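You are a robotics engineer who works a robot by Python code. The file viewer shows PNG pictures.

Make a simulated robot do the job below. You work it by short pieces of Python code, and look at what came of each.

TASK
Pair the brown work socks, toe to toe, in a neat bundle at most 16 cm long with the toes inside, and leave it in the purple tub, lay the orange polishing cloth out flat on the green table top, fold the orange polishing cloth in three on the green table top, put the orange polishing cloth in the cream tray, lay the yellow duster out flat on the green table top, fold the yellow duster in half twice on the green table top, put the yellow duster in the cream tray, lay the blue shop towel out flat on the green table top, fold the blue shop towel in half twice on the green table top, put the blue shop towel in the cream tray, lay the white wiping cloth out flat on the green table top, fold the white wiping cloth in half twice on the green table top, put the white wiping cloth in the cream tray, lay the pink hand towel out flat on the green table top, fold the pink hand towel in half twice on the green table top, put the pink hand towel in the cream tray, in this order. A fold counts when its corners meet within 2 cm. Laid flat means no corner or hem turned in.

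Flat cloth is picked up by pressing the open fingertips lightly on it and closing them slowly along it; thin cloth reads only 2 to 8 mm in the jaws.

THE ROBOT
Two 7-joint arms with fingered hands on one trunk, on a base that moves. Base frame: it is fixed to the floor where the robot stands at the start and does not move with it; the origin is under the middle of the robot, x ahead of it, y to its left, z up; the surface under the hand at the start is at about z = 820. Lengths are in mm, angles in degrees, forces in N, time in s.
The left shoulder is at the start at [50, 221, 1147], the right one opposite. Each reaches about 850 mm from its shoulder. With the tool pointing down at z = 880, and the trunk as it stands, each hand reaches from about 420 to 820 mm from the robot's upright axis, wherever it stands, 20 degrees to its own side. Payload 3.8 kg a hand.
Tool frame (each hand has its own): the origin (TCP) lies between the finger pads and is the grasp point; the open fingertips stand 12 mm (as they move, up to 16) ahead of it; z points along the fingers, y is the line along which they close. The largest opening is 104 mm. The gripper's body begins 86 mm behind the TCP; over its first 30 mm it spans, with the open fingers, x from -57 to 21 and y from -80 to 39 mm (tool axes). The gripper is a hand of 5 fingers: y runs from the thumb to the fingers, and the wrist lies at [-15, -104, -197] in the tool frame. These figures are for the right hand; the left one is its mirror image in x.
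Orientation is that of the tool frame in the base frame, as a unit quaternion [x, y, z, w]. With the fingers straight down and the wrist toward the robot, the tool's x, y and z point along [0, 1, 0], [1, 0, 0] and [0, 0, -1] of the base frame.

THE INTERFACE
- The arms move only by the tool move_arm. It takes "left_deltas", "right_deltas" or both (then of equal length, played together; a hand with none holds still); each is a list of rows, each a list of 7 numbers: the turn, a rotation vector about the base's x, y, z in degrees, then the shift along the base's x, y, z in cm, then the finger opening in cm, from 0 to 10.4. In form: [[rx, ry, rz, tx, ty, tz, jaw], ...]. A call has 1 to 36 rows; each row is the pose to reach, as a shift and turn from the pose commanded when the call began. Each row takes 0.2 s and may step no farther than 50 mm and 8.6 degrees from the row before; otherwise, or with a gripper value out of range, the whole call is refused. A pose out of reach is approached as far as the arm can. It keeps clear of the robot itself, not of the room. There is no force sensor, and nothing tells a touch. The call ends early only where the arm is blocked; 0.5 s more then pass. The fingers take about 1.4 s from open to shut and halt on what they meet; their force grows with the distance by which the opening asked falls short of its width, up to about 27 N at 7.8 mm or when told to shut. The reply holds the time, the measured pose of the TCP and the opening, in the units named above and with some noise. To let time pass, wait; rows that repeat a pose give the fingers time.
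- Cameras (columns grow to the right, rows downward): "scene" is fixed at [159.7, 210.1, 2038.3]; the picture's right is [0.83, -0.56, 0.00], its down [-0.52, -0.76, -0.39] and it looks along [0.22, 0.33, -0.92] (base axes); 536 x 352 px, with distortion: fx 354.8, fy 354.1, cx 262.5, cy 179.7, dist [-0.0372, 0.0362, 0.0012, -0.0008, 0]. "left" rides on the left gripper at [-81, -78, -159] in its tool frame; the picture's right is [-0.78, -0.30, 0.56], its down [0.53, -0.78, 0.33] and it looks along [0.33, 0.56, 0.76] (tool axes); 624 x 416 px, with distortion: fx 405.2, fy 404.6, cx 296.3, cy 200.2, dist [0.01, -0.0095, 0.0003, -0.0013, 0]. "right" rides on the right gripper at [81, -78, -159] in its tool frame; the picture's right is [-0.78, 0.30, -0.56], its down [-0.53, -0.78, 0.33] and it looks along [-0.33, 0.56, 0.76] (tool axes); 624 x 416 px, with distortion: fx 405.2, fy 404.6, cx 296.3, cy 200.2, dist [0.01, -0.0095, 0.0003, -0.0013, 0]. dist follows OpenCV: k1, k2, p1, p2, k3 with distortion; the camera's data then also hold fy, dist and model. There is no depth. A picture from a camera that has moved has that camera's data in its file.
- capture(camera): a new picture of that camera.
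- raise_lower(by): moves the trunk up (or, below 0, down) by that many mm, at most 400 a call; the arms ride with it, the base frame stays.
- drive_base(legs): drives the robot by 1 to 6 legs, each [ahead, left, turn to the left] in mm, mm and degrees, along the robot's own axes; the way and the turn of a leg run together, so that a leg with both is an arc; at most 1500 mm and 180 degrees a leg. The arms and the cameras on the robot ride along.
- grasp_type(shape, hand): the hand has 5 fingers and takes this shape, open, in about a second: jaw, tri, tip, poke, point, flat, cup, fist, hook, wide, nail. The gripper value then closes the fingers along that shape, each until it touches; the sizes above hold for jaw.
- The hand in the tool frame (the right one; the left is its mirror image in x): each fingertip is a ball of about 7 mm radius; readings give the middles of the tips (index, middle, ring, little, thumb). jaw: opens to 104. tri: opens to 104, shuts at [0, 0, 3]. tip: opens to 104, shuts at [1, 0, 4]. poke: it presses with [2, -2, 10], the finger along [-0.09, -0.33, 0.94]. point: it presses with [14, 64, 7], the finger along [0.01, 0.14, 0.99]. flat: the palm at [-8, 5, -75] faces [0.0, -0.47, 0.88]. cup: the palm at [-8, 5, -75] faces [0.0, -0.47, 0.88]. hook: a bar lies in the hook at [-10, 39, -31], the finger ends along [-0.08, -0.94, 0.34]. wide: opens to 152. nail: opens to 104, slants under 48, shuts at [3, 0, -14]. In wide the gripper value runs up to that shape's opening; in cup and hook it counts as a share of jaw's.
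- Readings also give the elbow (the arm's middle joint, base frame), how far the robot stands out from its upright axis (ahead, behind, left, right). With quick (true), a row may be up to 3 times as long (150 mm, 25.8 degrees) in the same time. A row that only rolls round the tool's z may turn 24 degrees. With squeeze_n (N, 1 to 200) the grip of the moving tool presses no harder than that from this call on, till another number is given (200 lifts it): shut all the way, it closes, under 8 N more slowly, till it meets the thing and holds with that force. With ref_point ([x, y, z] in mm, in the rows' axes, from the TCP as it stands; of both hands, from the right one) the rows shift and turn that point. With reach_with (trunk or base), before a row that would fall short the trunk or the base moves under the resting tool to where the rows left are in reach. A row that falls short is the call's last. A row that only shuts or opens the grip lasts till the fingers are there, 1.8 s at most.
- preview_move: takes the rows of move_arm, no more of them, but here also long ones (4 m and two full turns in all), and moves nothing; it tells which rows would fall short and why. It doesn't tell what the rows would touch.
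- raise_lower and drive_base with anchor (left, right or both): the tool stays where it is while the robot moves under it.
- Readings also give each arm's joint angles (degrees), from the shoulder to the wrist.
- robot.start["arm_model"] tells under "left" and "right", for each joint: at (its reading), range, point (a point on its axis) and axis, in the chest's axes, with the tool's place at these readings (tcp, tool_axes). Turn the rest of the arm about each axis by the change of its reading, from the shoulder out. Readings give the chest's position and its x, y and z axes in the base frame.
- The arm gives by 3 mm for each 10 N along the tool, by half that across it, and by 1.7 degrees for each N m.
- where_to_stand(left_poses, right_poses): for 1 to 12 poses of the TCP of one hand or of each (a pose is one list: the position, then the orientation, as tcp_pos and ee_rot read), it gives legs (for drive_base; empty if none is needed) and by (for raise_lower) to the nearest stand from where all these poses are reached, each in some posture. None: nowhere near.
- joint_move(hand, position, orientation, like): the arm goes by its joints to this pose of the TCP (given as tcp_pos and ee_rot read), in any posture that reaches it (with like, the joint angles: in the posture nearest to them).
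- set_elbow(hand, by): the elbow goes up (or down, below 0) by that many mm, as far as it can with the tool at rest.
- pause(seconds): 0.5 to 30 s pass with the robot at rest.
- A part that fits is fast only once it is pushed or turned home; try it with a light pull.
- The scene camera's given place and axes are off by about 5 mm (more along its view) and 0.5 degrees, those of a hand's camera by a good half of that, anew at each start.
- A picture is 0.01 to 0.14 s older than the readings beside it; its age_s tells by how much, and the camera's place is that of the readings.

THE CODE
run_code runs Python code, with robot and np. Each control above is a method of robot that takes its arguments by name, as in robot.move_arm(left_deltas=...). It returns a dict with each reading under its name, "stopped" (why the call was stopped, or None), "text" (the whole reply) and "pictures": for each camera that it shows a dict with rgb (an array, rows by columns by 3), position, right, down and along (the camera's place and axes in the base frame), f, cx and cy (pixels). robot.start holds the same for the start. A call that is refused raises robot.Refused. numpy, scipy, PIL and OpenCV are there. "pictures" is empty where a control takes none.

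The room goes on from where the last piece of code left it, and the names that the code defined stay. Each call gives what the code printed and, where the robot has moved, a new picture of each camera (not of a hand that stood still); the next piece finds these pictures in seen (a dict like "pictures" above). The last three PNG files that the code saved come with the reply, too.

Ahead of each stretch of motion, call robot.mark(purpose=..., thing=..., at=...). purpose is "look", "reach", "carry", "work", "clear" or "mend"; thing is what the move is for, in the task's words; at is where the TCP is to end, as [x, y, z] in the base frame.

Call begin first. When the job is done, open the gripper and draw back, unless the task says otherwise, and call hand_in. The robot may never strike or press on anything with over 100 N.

Request:
begin()

```text
The code runs in /workdir/runs/start0.
t: 0.0
left_tcp_pos: [316.2, 474.1, 1046.7]
left_ee_rot: [0.707, 0.707, -0.001, 0.0]
left_opening: 103.7
left_shape: jaw
left_fingertips: [[-5.8, 57.8, 3.7], [10.4, 58.6, 3.6], [27.8, 59.8, 0.0], [43.5, 57.2, -19.4], [0.1, -59.2, 2.4]]
left_joint angles: [-3.7, 48.3, 63.3, 127.8, 72.3, -110.4, -0.7]
left_elbow: [30.5, 458.2, 970.2]
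right_tcp_pos: [535.6, 20.2, 1134.3]
right_ee_rot: [0.708, 0.707, 0.0, 0.001]
right_opening: 103.3
right_shape: jaw
right_fingertips: [[6.0, 58.5, 3.1], [-10.7, 59.3, 3.1], [-27.8, 58.8, 0.5], [-43.8, 56.3, -18.8], [0.3, -59.1, 1.5]]
right_joint angles: [107.3, 17.5, -70.1, 90.6, -116.7, 100.0, -113.9]
right_elbow: [332.5, -283.5, 1204.2]
trunk travel left (down, up): [-225.0, 231.0]
robot x, y, heading: [0.2, -1.9, -0.0]
stands out: [611.0, 361.0, 536.0, 353.0]
chest position: [10.8, 0.5, 1152.5]
chest axes: [[0.99, 0.0, -0.141], [0.0, 1.0, -0.0001], [0.141, 0.0001, 0.99]]
at 0 s; pictures: scene, right, left
```

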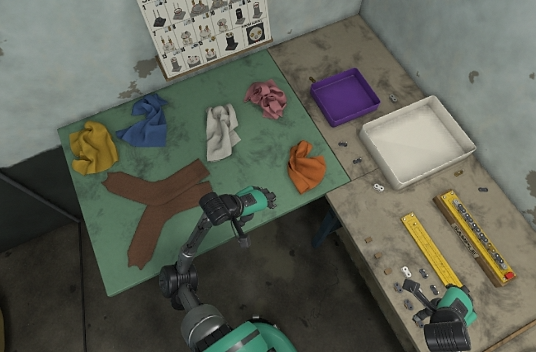

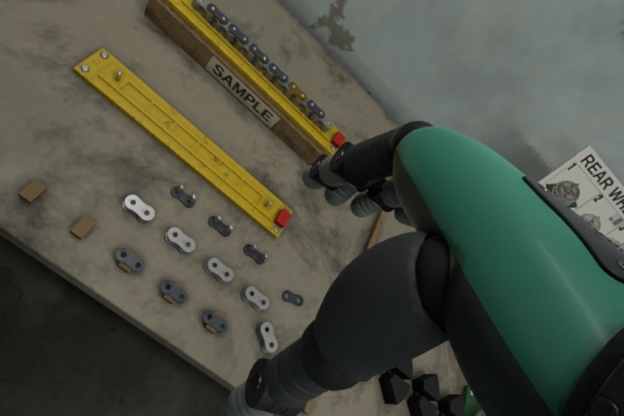

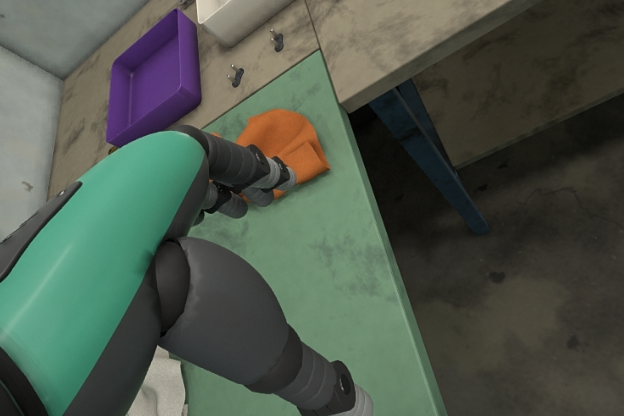

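```python
import cv2, json
from PIL import Image
print(robot.start.keys())
for k,v in robot.start.items():
    if k!='pictures': print(k, v if k!='text' else '')
P=robot.start['pictures']
for k,v in P.items():
    print(k,{a:(b if a!='rgb' else b.shape) for a,b in v.items()})
im=P['scene']['rgb']
Image.fromarray(im).resize((536*3,352*3),Image.LANCZOS).save('s.png')
```

```text
dict_keys(['stopped', 'text', 't', 'left_tcp_pos', 'left_ee_rot', 'left_opening', 'left_shape', 'left_fingertips', 'left_joint angles', 'left_elbow', 'right_tcp_pos', 'right_ee_rot', 'right_opening', 'right_shape', 'right_fingertips', 'right_joint angles', 'right_elbow', 'trunk travel left (down, up)', 'robot x, y, heading', 'stands out', 'chest position', 'chest axes', 'pictures', 'arm_model'])
stopped None
text 
t 0.0
left_tcp_pos [316.2, 474.1, 1046.7]
left_ee_rot [0.707, 0.707, -0.001, 0.0]
left_opening 103.7
left_shape jaw
left_fingertips [[-5.8, 57.8, 3.7], [10.4, 58.6, 3.6], [27.8, 59.8, 0.0], [43.5, 57.2, -19.4], [0.1, -59.2, 2.4]]
left_joint angles [-3.7, 48.3, 63.3, 127.8, 72.3, -110.4, -0.7]
left_elbow [30.5, 458.2, 970.2]
right_tcp_pos [535.6, 20.2, 1134.3]
right_ee_rot [0.708, 0.707, 0.0, 0.001]
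right_opening 103.3
right_shape jaw
right_fingertips [[6.0, 58.5, 3.1], [-10.7, 59.3, 3.1], [-27.8, 58.8, 0.5], [-43.8, 56.3, -18.8], [0.3, -59.1, 1.5]]
right_joint angles [107.3, 17.5, -70.1, 90.6, -116.7, 100.0, -113.9]
right_elbow [332.5, -283.5, 1204.2]
trunk travel left (down, up) [-225.0, 231.0]
robot x, y, heading [0.2, -1.9, -0.0]
stands out [611.0, 361.0, 536.0, 353.0]
chest position [10.8, 0.5, 1152.5]
chest axes [[0.99, 0.0, -0.141], [0.0, 1.0, -0.0001], [0.141, 0.0001, 0.99]]
arm_model {'left': {'at': [-3.67, 48.28, 63.29, 127.81, 72.34, -110.43, -0.74], 'range': [[-66.0, 170.0], [-23.0, 147.0], [-147.0, 147.0], [2.0, 144.0], [-164.0, 164.0], [-115.0, 115.0], [-172.0, 172.0]], 'point': [[39.7, 151.9, 0.2], [39.7, 221.0, 0.3], [36.0, 286.4, -57.9], [41.9, 456.5, -174.8], [93.2, 486.0, -83.2], [185.5, 488.7, 119.8], [224.5, 488.7, 80.9]], 'axis': [[0.0, -1.0, -0.0001], [0.998, 0.0, -0.0637], [0.0424, -0.7465, 0.664], [0.8701, -0.299, -0.3918], [-0.4139, -0.0119, -0.9102], [0.009, -0.9999, 0.009], [-0.7085, 0.0, 0.7058]], 'slides': [False, False, False, False, False, False, False], 'tcp': [316.8, 473.7, -60.8], 'tool_axes': [[0.0001, 1.0, 0.0002], [0.99, -0.0001, 0.1411], [0.1411, 0.0002, -0.99]]}, 'right': {'at': [107.35, 17.5, -70.13, 90.62, -116.68, 100.02, -113.92], 'range': [[-66.0, 170.0], [-23.0, 147.0], [-147.0, 147.0], [2.0, 144.0], [-164.0, 164.0], [-115.0, 115.0], [-172.0, 172.0]], 'point': [[39.7, -152.2, 0.2], [39.7, -221.2, 0.2], [119.5, -247.6, 25.1], [310.5, -282.5, 95.4], [354.2, -196.7, 146.5], [389.5, 4.1, 237.0], [428.5, 4.1, 198.2]], 'axis': [[0.0, -1.0, -0.0001], [0.2984, 0.0001, -0.9544], [0.9103, -0.3007, 0.2845], [-0.3782, -0.3242, 0.8671], [0.1587, 0.9001, 0.4058], [-0.6451, 0.4056, -0.6475], [0.7084, 0.0001, -0.7058]], 'slides': [False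, False, False, False, False, False, False], 'tcp': [520.8, 19.1, 56.5], 'tool_axes': [[0.0001, 1.0, 0.0002], [0.99, -0.0001, 0.141], [0.141, 0.0001, -0.99]]}}
scene {'position': array([ 159.7,  210.1, 2038.3]), 'right': array([ 0.8283, -0.5603,  0.    ]), 'down': array([-0.5153, -0.7618, -0.3926]), 'along': array([ 0.22  ,  0.3252, -0.9197]), 'f': 354.8, 'cx': 262.5, 'cy': 179.7, 'fy': 354.1, 'dist': array([-0.0372,  0.0362,  0.0012, -0.0008,  0.    ]), 'model': 'radial', 'age_s': 0.121, 'rgb': (352, 536, 3)}
right {'position': array([ 457.4,  101.8, 1294.3]), 'right': array([ 0.2956, -0.7758,  0.5575]), 'down': array([-0.7763, -0.5352, -0.3332]), 'along': array([ 0.5569, -0.3342, -0.7604]), 'f': 405.2, 'cx': 296.3, 'cy': 200.2, 'fy': 404.6, 'dist': array([ 0.01  , -0.0095,  0.0003, -0.0013,  0.    ]), 'model': 'radial', 'age_s': 0.028, 'rgb': (416, 624, 3)}
left {'position': array([ 237.2,  392.6, 1205.8]), 'right': array([-0.2951, -0.7758, -0.5578]), 'down': array([-0.7762,  0.535 , -0.3335]), 'along': array([ 0.5572,  0.3346, -0.7601]), 'f': 405.2, 'cx': 296.3, 'cy': 200.2, 'fy': 404.6, 'dist': array([ 0.01  , -0.0095,  0.0003, -0.0013,  0.    ]), 'model': 'radial', 'age_s': 0.025, 'rgb': (416, 624, 3)}
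at 0 s; pictures: s.png
```

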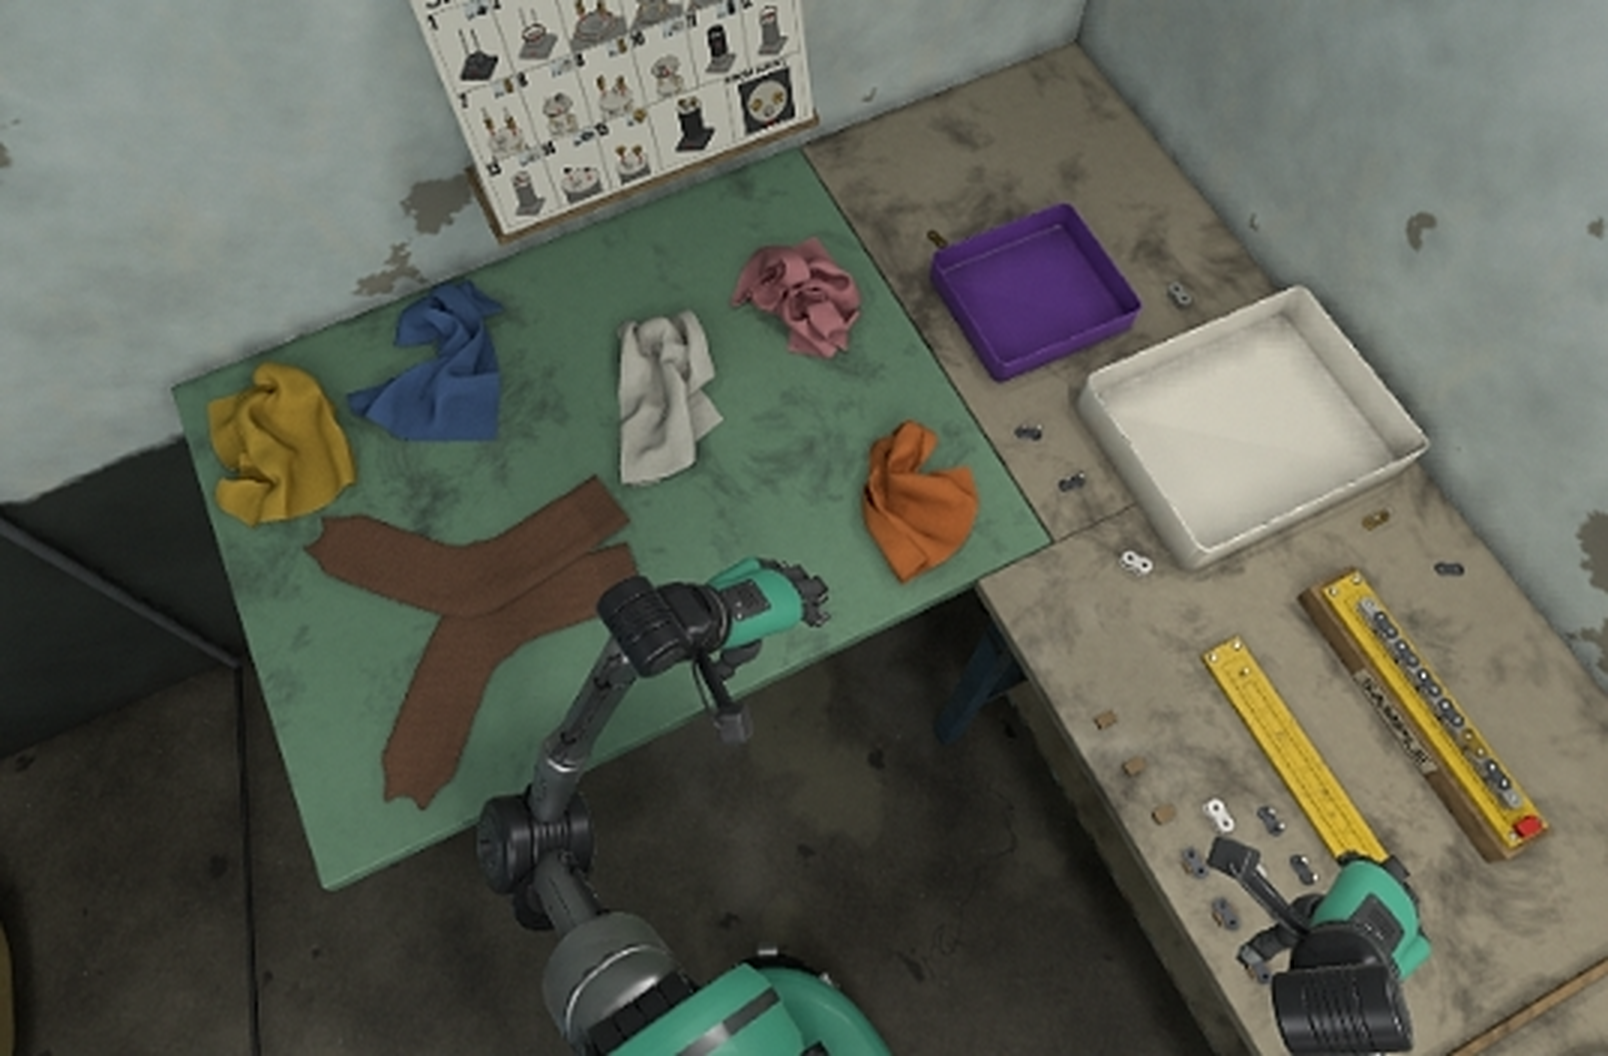

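```python
from scipy.spatial.transform import Rotation as Rot
import time
ZT=820.
def Kd(c):
    return np.array([[c['f'],0,c['cx']],[0,c.get('fy',c['f']),c['cy']],[0,0,1.]]), np.array(c.get('dist',np.zeros(5)),float)
def Rc(c): return np.array([c['right'],c['down'],c['along']],float)
def proj(c,pts):
    pts=np.asarray(pts,float).reshape(-1,3)
    q=(pts-c['position'])@Rc(c).T
    K,d=Kd(c)
    z=np.where(q[:,2]>1,q[:,2],np.nan)
    x=q[:,0]/z;y=q[:,1]/z;r2=x*x+y*y
    rad=1+d[0]*r2+d[1]*r2*r2
    xd=x*rad+2*d[2]*x*y+d[3]*(r2+2*x*x); yd=y*rad+d[2]*(r2+2*y*y)+2*d[3]*x*y
    uv=np.stack([K[0,0]*xd+K[0,2],K[1,1]*yd+K[1,2]],1)
    uv[(r2>2.0)|np.isnan(r2)]=-1e4
    return uv
def ray(c,uv):
    K,d=Kd(c)
    n=cv2.undistortPoints(np.asarray(uv,float).reshape(-1,1,2),K,d).reshape(-1,2)
    v=np.c_[n,np.ones(len(n))]@Rc(c)
    return v/np.linalg.norm(v,axis=1,keepdims=True)
def bp(c,uv,z=None):
    z=ZT if z is None else z
    v=ray(c,uv); t=(z-c['position'][2])/v[:,2]
    return c['position']+v*t[:,None]
def tri(obs):
    A=np.zeros((3,3));b=np.zeros(3);L=[]
    for c,uv in obs:
        v=ray(c,uv)[0];M=np.eye(3)-np.outer(v,v);A+=M;b+=M@c['position'];L.append((M,c['position']))
    p=np.linalg.solve(A,b)
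    return p,[round(float(np.linalg.norm(M@(p-o))),1) for M,o in L]
def ortho(c,x0,x1,y0,y1,s=1.0,z=None,grid=50,name=None,pts=None,gain=1.0):
    z=ZT if z is None else z
    W=int((x1-x0)*s);H=int((y1-y0)*s)
    xs=x0+(np.arange(W)+.5)/s; ys=y1-(np.arange(H)+.5)/s
    X,Y=np.meshgrid(xs,ys)
    uv=proj(c,np.c_[X.ravel(),Y.ravel(),np.full(X.size,z)]).astype(np.float32)
    im=cv2.remap(c['rgb'],uv[:,0].reshape(H,W),uv[:,1].reshape(H,W),cv2.INTER_CUBIC)
    im=np.clip(im.astype(float)*gain,0,255).astype(np.uint8)
    if grid:
        ov=im.copy()
        for x in range(int(np.ceil(x0/grid))*grid,int(x1)+1,grid):
            u=int((x-x0)*s);cv2.line(ov,(u,0),(u,H),(255,255,255),1)
        for y in range(int(np.ceil(y0/grid))*grid,int(y1)+1,grid):
            v=int((y1-y)*s);cv2.line(ov,(0,v),(W,v),(255,255,255),1)
        im=cv2.addWeighted(ov,.22,im,.78,0)
        for x in range(int(np.ceil(x0/grid))*grid,int(x1)+1,grid):
            cv2.putText(im,str(x),(int((x-x0)*s)+2,12),cv2.FONT_HERSHEY_SIMPLEX,.4,(255,255,0),1,cv2.LINE_AA)
        for y in range(int(np.ceil(y0/grid))*grid,int(y1)+1,grid):
            cv2.putText(im,str(y),(2,int((y1-y)*s)-2),cv2.FONT_HERSHEY_SIMPLEX,.4,(255,255,0),1,cv2.LINE_AA)
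    if pts is not None:
        for p in pts: cv2.circle(im,(int((p[0]-x0)*s),int((y1-p[1])*s)),4,(255,0,255),1,cv2.LINE_AA)
    if name: Image.fromarray(im).save(name)
    return im
S0=P['scene']
ortho(S0,-400,1200,-300,1300,0.8,grid=100,name='o.png');
for n,uv in dict(tl=(173,387),bl=(327,888),br=(1052,543),tr=(803,148)).items():
    print(n,bp(S0,(np.array(uv)+.5)/3-.5))
```

```text
tl [[-105.23359698 1287.47171594  820.        ]]
bl [[-201.39332958  580.30072174  820.        ]]
br [[721.04559506 453.67313007 820.        ]]
tr [[ 825.16468167 1155.0432134   820.        ]]
at 0 s; pictures: o.png
```

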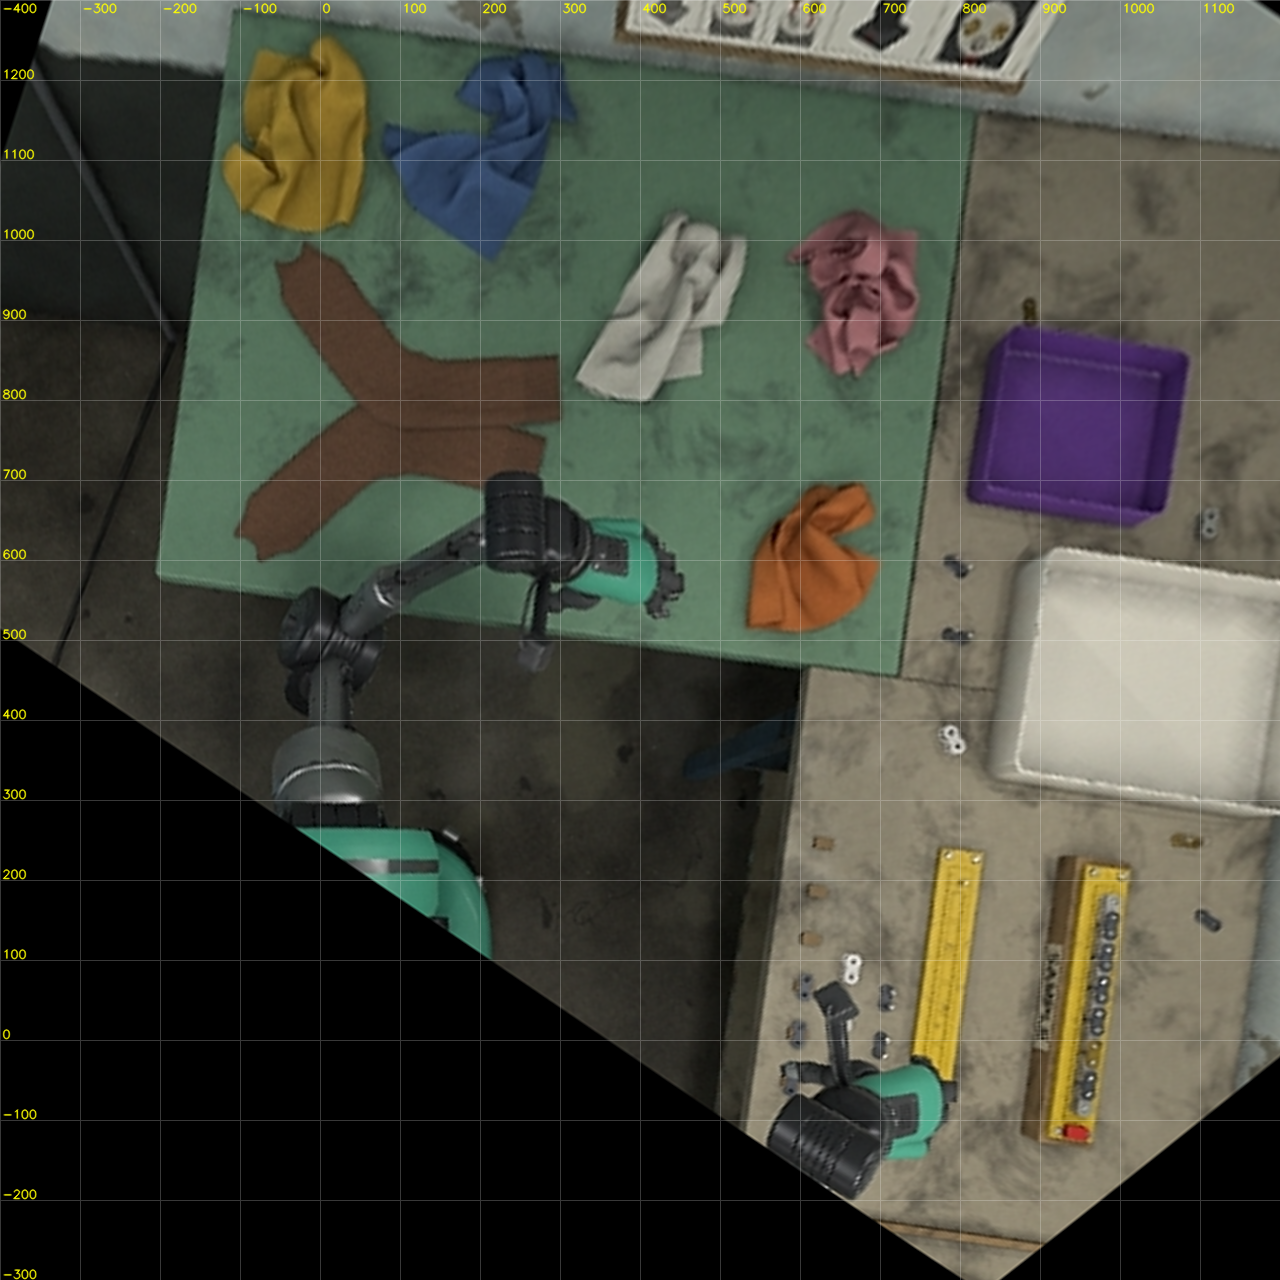

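```python
L0=P['left'];R0=P['right']
def crop(c,u0,v0,u1,v1,s,name=None,gain=1.0,tick=10):
    im=c['rgb'][v0:v1,u0:u1]
    im=np.clip(im.astype(float)*gain,0,255).astype(np.uint8)
    im=cv2.resize(im,None,fx=s,fy=s,interpolation=cv2.INTER_CUBIC)
    if tick:
        for u in range((u0//tick+1)*tick,u1,tick):
            x=int((u-u0+.5)*s);cv2.line(im,(x,0),(x,6),(255,255,0),1);cv2.putText(im,str(u),(x-10,17),0,.33,(255,255,0),1,cv2.LINE_AA)
        for v in range((v0//tick+1)*tick,v1,tick):
            y=int((v-v0+.5)*s);cv2.line(im,(0,y),(6,y),(255,255,0),1);cv2.putText(im,str(v),(8,y+4),0,.33,(255,255,0),1,cv2.LINE_AA)
    if name: Image.fromarray(im).save(name)
    return im
def avg(cam,n=6):
    cs=[robot.capture(camera=cam)['pictures'][cam] for _ in range(n)]
    c=dict(cs[-1]); c['rgb']=np.mean([x['rgb'].astype(float) for x in cs],0).round().astype(np.uint8)
    for k in ['position','right','down','along']:
        c[k]=np.mean([x[k] for x in cs],0)
    return c
SA=avg('scene',8)
crop(SA,50,60,320,300,5,'a.png',gain=1.25,tick=20)
ortho(L0,450,1100,300,950,1.2,name='b.png');ortho(SA,450,1100,300,950,1.2,name='c.png');
```

```text
at 0 s; pictures: a.png, b.png, c.png
```

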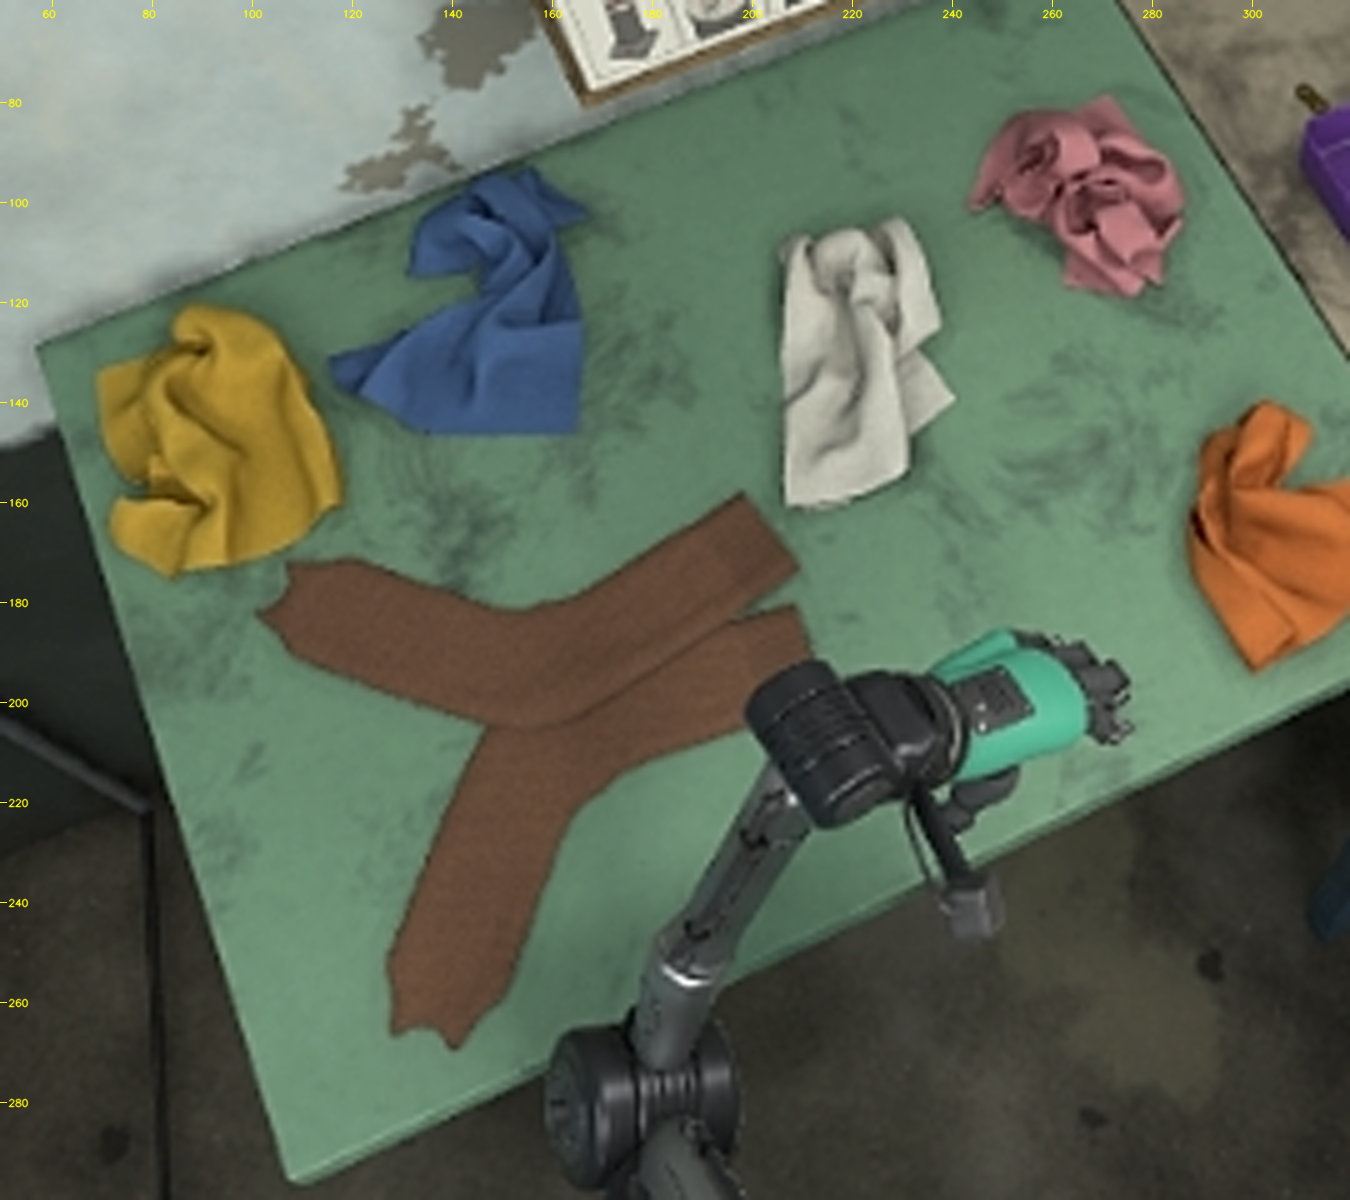

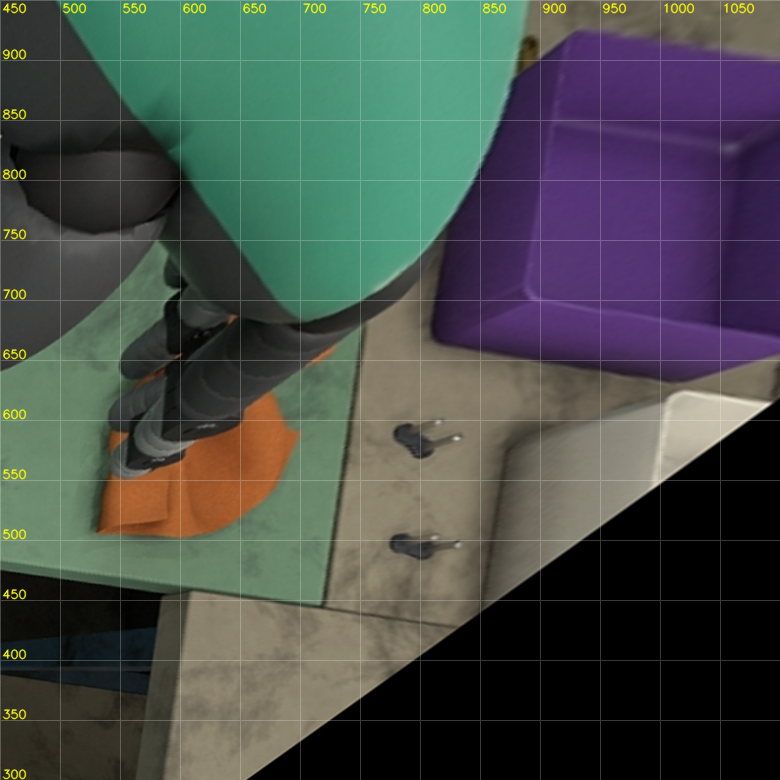

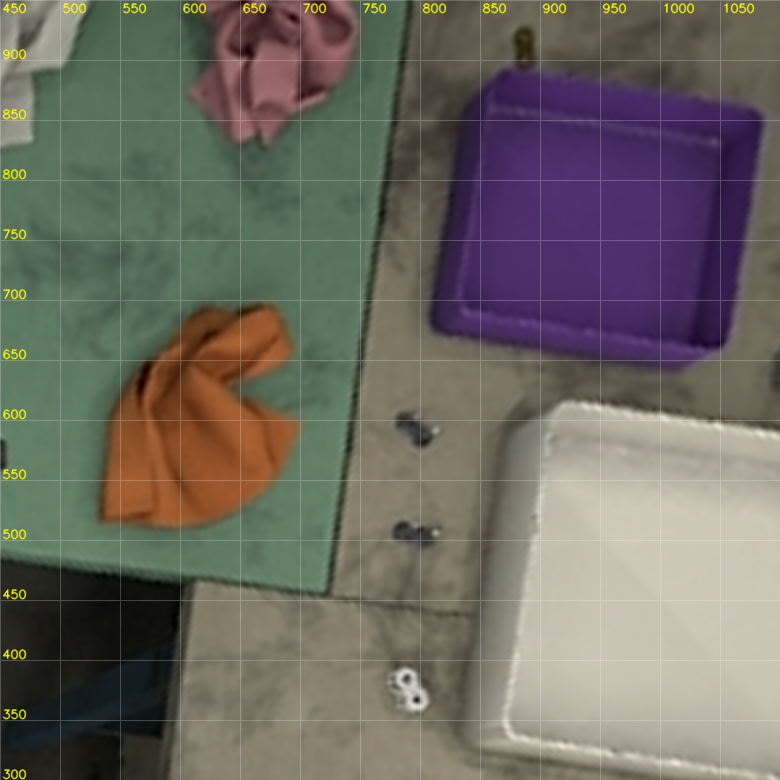

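```python
AM=robot.start['arm_model']
TH=np.radians(-7.85); O=np.array([-202.,575.,0.])
RT=Rot.from_euler('z',TH).as_matrix()   # table axes (u right, v away) in base
def T2B(p): p=np.asarray(p,float); return p@RT.T+O+np.array([0,0,ZT])
def B2T(p): p=np.asarray(p,float); return (p-O-np.array([0,0,ZT]))@RT
def camT(c):
    d=dict(c); d['position']=B2T(c['position'])
    for k in ['right','down','along']: d[k]=np.asarray(c[k])@RT
    return d
def fk(side,q):
    m=AM[side];R=np.eye(3);t=np.zeros(3);pts=[];axs=[]
    for i in range(7):
        a=np.array(m['axis'][i]);a=a/np.linalg.norm(a);p=np.array(m['point'][i])
        pts.append(R@p+t);axs.append(R@a)
        Ri=Rot.from_rotvec(a*np.radians(q[i]-m['at'][i])).as_matrix()
        t=R@(p-Ri@p)+t;R=R@Ri
    return R@np.array(m['tcp'])+t, R@np.array(m['tool_axes']).T, np.array(pts),np.array(axs)
def ik(side,p,R,q0,it=60):
    q=np.array(q0,float);rg=np.array(AM[side]['range']);mid=rg.mean(1);hw=(rg[:,1]-rg[:,0])/2
    for k in range(it):
        pp,RR,pts,axs=fk(side,q)
        e=np.r_[(p-pp)/200,Rot.from_matrix(R@RR.T).as_rotvec()]
        J=np.r_[np.cross(axs,pp-pts).T/200,axs.T]
        n=np.linalg.norm(e)
        if n>.3:e=e*.3/n
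        Ji=J.T@np.linalg.inv(J@J.T+1e-3*np.eye(6))
        g=-((q-mid)/hw)**5*0.15
        dq=Ji@e+(np.eye(7)-Ji@J)@g*(k<it-10)
        q=np.clip(q+np.degrees(dq),rg[:,0]+1,rg[:,1]-1)
    pp,RR,pts,axs=fk(side,q)
    return q,np.linalg.norm(p-pp),np.degrees(np.linalg.norm(Rot.from_matrix(R@RR.T).as_rotvec())),pts
R0T=np.array([[-1,0,0],[0,1,0],[0,0,-1.]]).T  # tool down, fingers side toward +v, in table axes
def ori(yaw=0,tu=0,tv=0):
    # yaw about z first, then tilt: tu>0 fingers point toward +u, tv>0 toward +v
    return Rot.from_rotvec(np.radians([tv,-tu,0])).as_matrix()@Rot.from_euler('z',yaw,degrees=True).as_matrix()@R0T
def chest_at(u,v,h=0,dz=0):
    Rz=Rot.from_euler('z',90+h,degrees=True).as_matrix()
    return np.array([u,v,1152.5-ZT+dz])+Rz@np.array([10.6,0,0]), Rz@np.array(robot.start['chest axes']).T
QD={'left':[20,35,30,90,50,-60,0],'right':[20,35,-30,90,-50,60,0]}
def test(side,p,R,ch,q0=None):
    cp,cR=ch
    q,e,a,pts=ik(side,cR.T@(np.array(p,float)-cp),cR.T@R,QD[side] if q0 is None else q0)
    return q.round(),round(e,1),round(a,1),(pts[3]@cR.T+cp).round()
ch=chest_at(320,-340)
for p in [(100,49,15),(105,423,15),(150,250,15),(150,250,300)]:
    for o in [(0,0,0),(-90,0,0),(-90,0,40),(-90,0,-40),(0,0,-45),(0,0,35),(-45,0,0),(45,0,0)]:
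        print(p,o,test('left',p,ori(*o),ch))
def omap(c,u0,u1,v0,v1,s=1,name=None,z=0,**k): return ortho(camT(c),u0,u1,v0,v1,s,z=z,name=name,**k)
omap(SA,-50,1450,-350,750,1.0,'o.png',gain=1.2);
print(B2T([0.2,-1.9,0]))
```

```text
(100, 49, 15) (0, 0, 0) (array([ -5.,  39.,  -6., 142.,  19., -83.,  33.]), np.float64(0.0), np.float64(0.0), array([ -83., -315.,   99.]))
(100, 49, 15) (-90, 0, 0) (array([ 21.,  61., -20., 114.,  94., -77., -60.]), np.float64(0.0), np.float64(0.0), array([-152., -229.,  188.]))
(100, 49, 15) (-90, 0, 40) (array([-22.,  38.,  15., 136.,  70., -60., -90.]), np.float64(0.0), np.float64(0.0), array([ -85., -380.,  117.]))
(100, 49, 15) (-90, 0, -40) (array([ 58.,  50., -60.,  79., 117., -99., -52.]), np.float64(0.0), np.float64(0.0), array([-108., -121.,  206.]))
(100, 49, 15) (0, 0, -45) (array([ 67.,  58., -69., 107.,  79., -94.,  47.]), np.float64(0.0), np.float64(0.0), array([-133., -131.,  244.]))
(100, 49, 15) (0, 0, 35) (array([-38.,   5.,   2., 143.,  -0., -25.,   6.]), np.float64(3.4), np.float64(0.4), array([  74., -479.,  104.]))
(100, 49, 15) (-45, 0, 0) (array([ -5.,  53.,   2., 132.,  62., -68., -14.]), np.float64(0.0), np.float64(0.0), array([-134., -301.,  150.]))
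(100, 49, 15) (45, 0, 0) (array([  -2.,   -3.,  -13.,  137.,  -36., -101.,   40.]), np.float64(0.0), np.float64(0.0), array([ 123., -310.,   35.]))
(105, 423, 15) (0, 0, 0) (array([ 77.,   6., -26.,  23.,  24., -52.,   5.]), np.float64(0.0), np.float64(0.0), array([ 80.,  -9., 245.]))
(105, 423, 15) (-90, 0, 0) (array([169., -22., -58.,   3.,  33., 114., -62.]), np.float64(1159.3), np.float64(114.1), array([ 232., -220.,  579.]))
(105, 423, 15) (-90, 0, 40) (array([  79.,   11.,  -21.,    9.,   75.,  -58., -132.]), np.float64(1.3), np.float64(0.2), array([ 55.,  -8., 260.]))
(105, 423, 15) (-90, 0, -40) (array([ -65.,  146.,   75.,    3.,  143., -114., -103.]), np.float64(398.4), np.float64(47.8), array([-41., -41., 395.]))
(105, 423, 15) (0, 0, -45) (array([  85.,  -18., -115.,    3.,  -57.,  108.,  150.]), np.float64(346.8), np.float64(57.8), array([215., -31., 255.]))
(105, 423, 15) (0, 0, 35) (array([ 43.,  10., -13.,  65.,  -1., -26.,  17.]), np.float64(0.0), np.float64(0.0), array([  56., -103.,  105.]))
(105, 423, 15) (-45, 0, 0) (array([ 169.,   69.,   36.,    3.,  139., -114., -171.]), np.float64(1159.0), np.float64(124.2), array([-180., -284.,  419.]))
(105, 423, 15) (45, 0, 0) (array([ 126.,  -22., -103.,    3., -115.,   66., -171.]), np.float64(494.7), np.float64(64.8), array([235., -58., 445.]))
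(150, 250, 15) (0, 0, 0) (array([ 38.,  25., -28.,  98.,  19., -81.,  29.]), np.float64(0.0), np.float64(0.0), array([ -10., -130.,  107.]))
(150, 250, 15) (-90, 0, 0) (array([ 65.,  29., -44.,  59.,  86., -85., -74.]), np.float64(0.0), np.float64(0.0), array([-23., -57., 198.]))
(150, 250, 15) (-90, 0, 40) (array([ 32.,  37., -23.,  97.,  67., -57., -84.]), np.float64(0.0), np.float64(0.0), array([ -66., -169.,  117.]))
(150, 250, 15) (-90, 0, -40) (array([ 103.,  -22.,  -70.,    3.,   86., -112., -115.]), np.float64(238.5), np.float64(70.7), array([234., -32., 360.]))
(150, 250, 15) (0, 0, -45) (array([ 79.,   9., -50.,  29.,  51., -97.,  14.]), np.float64(0.0), np.float64(0.0), array([ 78.,  -8., 249.]))
(150, 250, 15) (0, 0, 35) (array([  9.,  12., -13., 111., -14., -40.,  26.]), np.float64(0.0), np.float64(0.0), array([  45., -256.,   41.]))
(150, 250, 15) (-45, 0, 0) (array([ 46.,  33., -30.,  87.,  58., -71., -21.]), np.float64(0.0), np.float64(0.0), array([ -47., -115.,  142.]))
(150, 250, 15) (45, 0, 0) (array([ 39.,   2., -21.,  89., -21., -99.,  57.]), np.float64(0.0), np.float64(0.0), array([  99., -118.,   90.]))
(150, 250, 300) (0, 0, 0) (array([ 99.,  42., -63.,  93.,  64., -93.,  44.]), np.float64(0.0), np.float64(0.0), array([-76., -55., 344.]))
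(150, 250, 300) (-90, 0, 0) (array([ 102.,   30.,  -61.,   52.,  108., -100.,  -59.]), np.float64(0.0), np.float64(0.0), array([-24., -26., 359.]))
(150, 250, 300) (-90, 0, 40) (array([ 75.,  47., -36.,  99.,  85., -76., -62.]), np.float64(0.0), np.float64(0.0), array([-102.,  -85.,  265.]))
(150, 250, 300) (-90, 0, -40) (array([ 115.,   -5.,  -69.,    4.,  109., -114.,  -75.]), np.float64(112.7), np.float64(33.0), array([154., -18., 422.]))
(150, 250, 300) (0, 0, -45) (array([ 110.,    7.,  -62.,   23.,   66., -114.,   13.]), np.float64(7.9), np.float64(7.1), array([ 91.,  -7., 403.]))
(150, 250, 300) (0, 0, 35) (array([ 53.,  31., -23., 123.,  14., -84.,  35.]), np.float64(0.0), np.float64(0.0), array([-43., -92., 164.]))
(150, 250, 300) (-45, 0, 0) (array([ 93.,  41., -53.,  82.,  85., -86.,  -7.]), np.float64(0.0), np.float64(0.0), array([-76., -55., 323.]))
(150, 250, 300) (45, 0, 0) (array([ 111.,   31.,  -80.,   84.,   61., -110.,   88.]), np.float64(0.0), np.float64(0.0), array([-27., -34., 393.]))
[ 279.09825585 -543.87738837 -820.        ]
at 0 s; pictures: o.png
```

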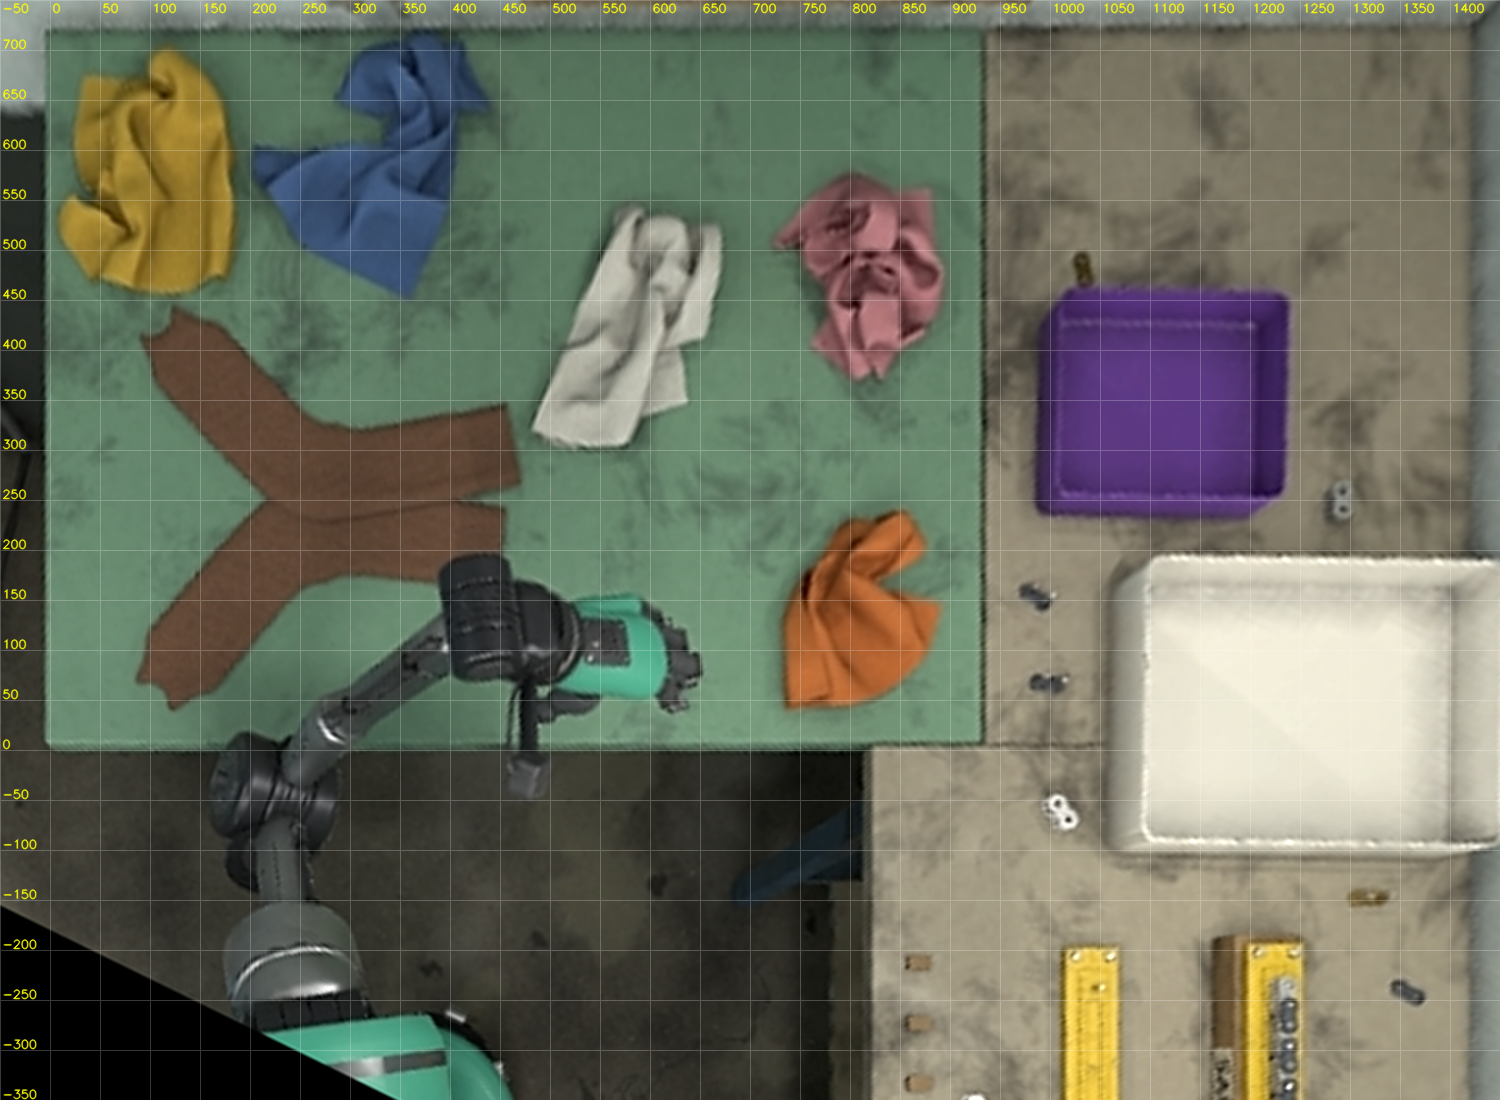

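```python
from scipy.interpolate import PchipInterpolator
ST=dict(robot.start); CMD={}
SIDES=['left','right']
def meas(s,r=None):
    r=r or ST
    return B2T(r[s+'_tcp_pos']), RT.T@Rot.from_quat(r[s+'_ee_rot']).as_matrix()
def sync(sides=SIDES):
    for s in sides:
        p,R=meas(s); j=CMD[s][2] if s in CMD else 104.
        CMD[s]=[p,R,j]
sync()
def upd(r):
    ST.update({k:v for k,v in r.items() if k!='pictures'})
    if r.get('stopped'): print('STOPPED:',r['stopped'])
    return r
def rpose():
    x,y,h=ST['robot x, y, heading']; p=B2T([x,y,0]); return np.array([p[0],p[1],h-np.degrees(TH)-90])
def status():
    print('t',ST['t'],'robot uvh',rpose().round(1),'chest',B2T(ST['chest position']).round(),'pitch',round(np.degrees(np.arcsin(-ST['chest axes'][0][2])),1),'out',ST['stands out'])
    for s in SIDES:
        p,R=meas(s)
        print(s,p.round(1),'err',(p-CMD[s][0]).round(1),round(np.degrees(Rot.from_matrix(R@CMD[s][1].T).magnitude()),1),'open',ST[s+'_opening'],ST[s+'_shape'],'q',np.round(ST[s+'_joint angles']),'elb',B2T(ST[s+'_elbow']).round())
def tips(s):
    p,R=meas(s); return np.array(ST[s+'_fingertips'])@R.T+p
def mark(purpose,thing,at):
    robot.mark(purpose=purpose,thing=thing,at=[round(float(x),1) for x in T2B(at)])
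def drive_to(u,v,h,thing,purpose='reach',**k):
    u0,v0,h0=rpose(); a0=np.radians(h0+90)
    d=np.array([u-u0,v-v0]); th=np.radians(h-h0)
    c,s=np.cos(-a0-th/2),np.sin(-a0-th/2)
    w=np.array([c*d[0]-s*d[1],s*d[0]+c*d[1]])*(1 if abs(th)<1e-6 else (th/2)/np.sin(th/2))
    p=meas('right')[0]; Rz=Rot.from_euler('z',th).as_matrix()
    mark(purpose,thing,Rz@(p-[u0,v0,0])+[u,v,0])
    r=upd(robot.drive_base(legs=[[round(float(w[0]),1),round(float(w[1]),1),round(float(h-h0),1)]],**k))
    sync(); return r
def K(l=None,r=None,step=45,n=None,ang=8.0): return dict(left=l,right=r,step=step,n=n,ang=ang)
def plan(keys,smooth=True):
    sides=[s for s in SIDES if any(k[s] is not None for k in keys)]
    W={}
    for s in sides:
        cur=list(CMD[s]); L=[cur]
        for k in keys:
            w=k[s]
            if w is not None:
                w=list(w)+[None]*(3-len(w))
                cur=[cur[i] if w[i] is None else (np.array(w[i],float) if i<2 else float(w[i])) for i in range(3)]
            L.append(cur)
        W[s]=L
    ns=[]
    for i,k in enumerate(keys):
        n=k['n'] or 1
        for s in sides:
            a,b=W[s][i],W[s][i+1]
            n=max(n,int(np.ceil(np.linalg.norm(b[0]-a[0])/k['step']-1e-6)),int(np.ceil(np.degrees(Rot.from_matrix(b[1]@a[1].T).magnitude())/k['ang']-1e-6)))
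        ns.append(n)
    for it in range(200):
        t=np.r_[0,np.cumsum(ns)]; tt=np.arange(t[-1]+1); out={}; bad=set()
        for s in sides:
            Pn=np.array([w[0] for w in W[s]])
            ps=PchipInterpolator(t,Pn)(tt) if smooth else np.stack([np.interp(tt,t,Pn[:,i]) for i in range(3)],1)
            js=np.interp(tt,t,[w[2] for w in W[s]])
            Rs=[W[s][0][1]]
            for i,n in enumerate(ns):
                rv=Rot.from_matrix(W[s][i+1][1]@W[s][i][1].T).as_rotvec()
                Rs+=[Rot.from_rotvec(rv*(m+1)/n).as_matrix()@W[s][i][1] for m in range(n)]
            out[s]=[(ps[i],Rs[i],js[i]) for i in range(1,len(tt))]
            for i in np.where(np.linalg.norm(np.diff(ps,axis=0),axis=1)>49)[0]: bad.add(int(np.searchsorted(t,i,side='right')-1))
        if not bad: break
        for b in bad: ns[b]+=1
    return out
def torows(s,poses):
    p0,R0_,_=CMD[s]
    return [[round(float(x),3) for x in np.r_[RT@np.degrees(Rot.from_matrix(R@R0_.T).as_rotvec()),RT@(p-p0)/10,j/10]] for p,R,j in poses]
def pv(keys,smooth=True):
    out=plan(keys,smooth); n=len(next(iter(out.values())))
    idx=np.unique(np.linspace(0,n-1,min(n,36)).round().astype(int))
    r=robot.preview_move(**{s+'_deltas':torows(s,[out[s][i] for i in idx]) for s in out})
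    print('rows',n,'|',r['text'][:900]); return r
def go(keys,smooth=True,**kw):
    out=plan(keys,smooth); n=len(next(iter(out.values())))
    nch=int(np.ceil(n/36)); b=np.linspace(0,n,nch+1).round().astype(int)
    for i in range(nch):
        r=upd(robot.move_arm(**{s+'_deltas':torows(s,out[s][b[i]:b[i+1]]) for s in out},**kw))
        for s in out: CMD[s]=list(out[s][b[i+1]-1])
        err=max(np.linalg.norm(meas(s)[0]-CMD[s][0]) for s in out)
        if r.get('stopped') or err>12:
            print('SHORT',round(err,1),r['text'][:500]); sync(list(out)); raise RuntimeError('move fell short')
    return r
print(B2T(bp(SA,[(2,330)],0)),B2T(bp(SA,[(2,330)],500)))
drive_to(300,-290,0,'brown work socks')
status()
```

```text
[[-832.37866882  300.72464746 -820.        ]] [[-528.07428006  150.40228228 -320.        ]]
t 4.0 robot uvh [ 303.5 -288.    -0.9] chest [ 302. -278.  332.] pitch 8.1 out [611.0, 370.0, 536.0, 354.0]
left [-167.4   35.4  227.1] err [0. 0. 0.] 0.0 open 103.7 jaw q [  -4.   48.   63.  128.   72. -110.   -1.] elb [-152. -253.  152.]
right [290.9 246.5 314.3] err [0. 0. 0.] 0.0 open 103.3 jaw q [ 107.   18.  -70.   91. -117.  100. -114.] elb [592.  41. 382.]
at 4 s; pictures: scene, right, left
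```

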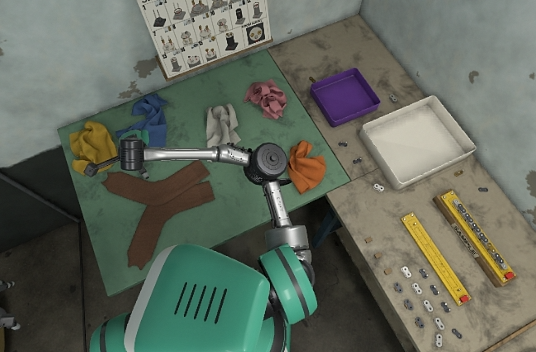

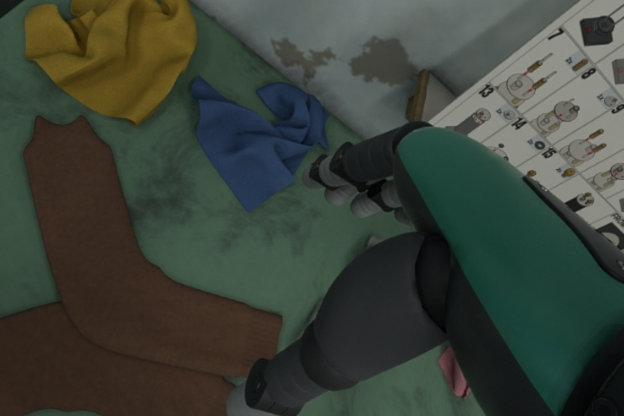

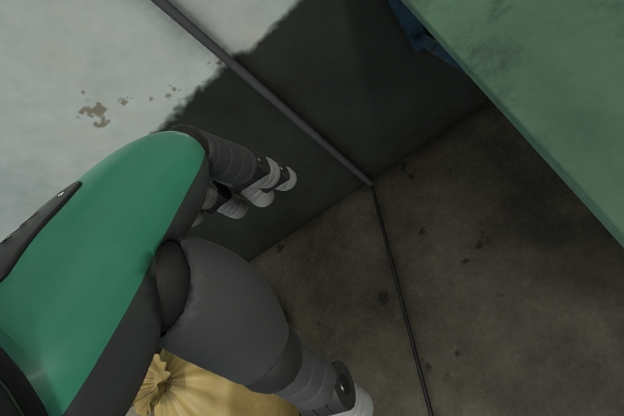

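```python
R1=avg('right',4); S1=avg('scene',4)
omap(R1,-20,560,120,740,1.8,'a.png',gain=1.8,z=2);omap(S1,-20,560,0,620,1.8,'b.png',gain=1.3,z=2);
```

```text
at 4 s; pictures: a.png, b.png
```

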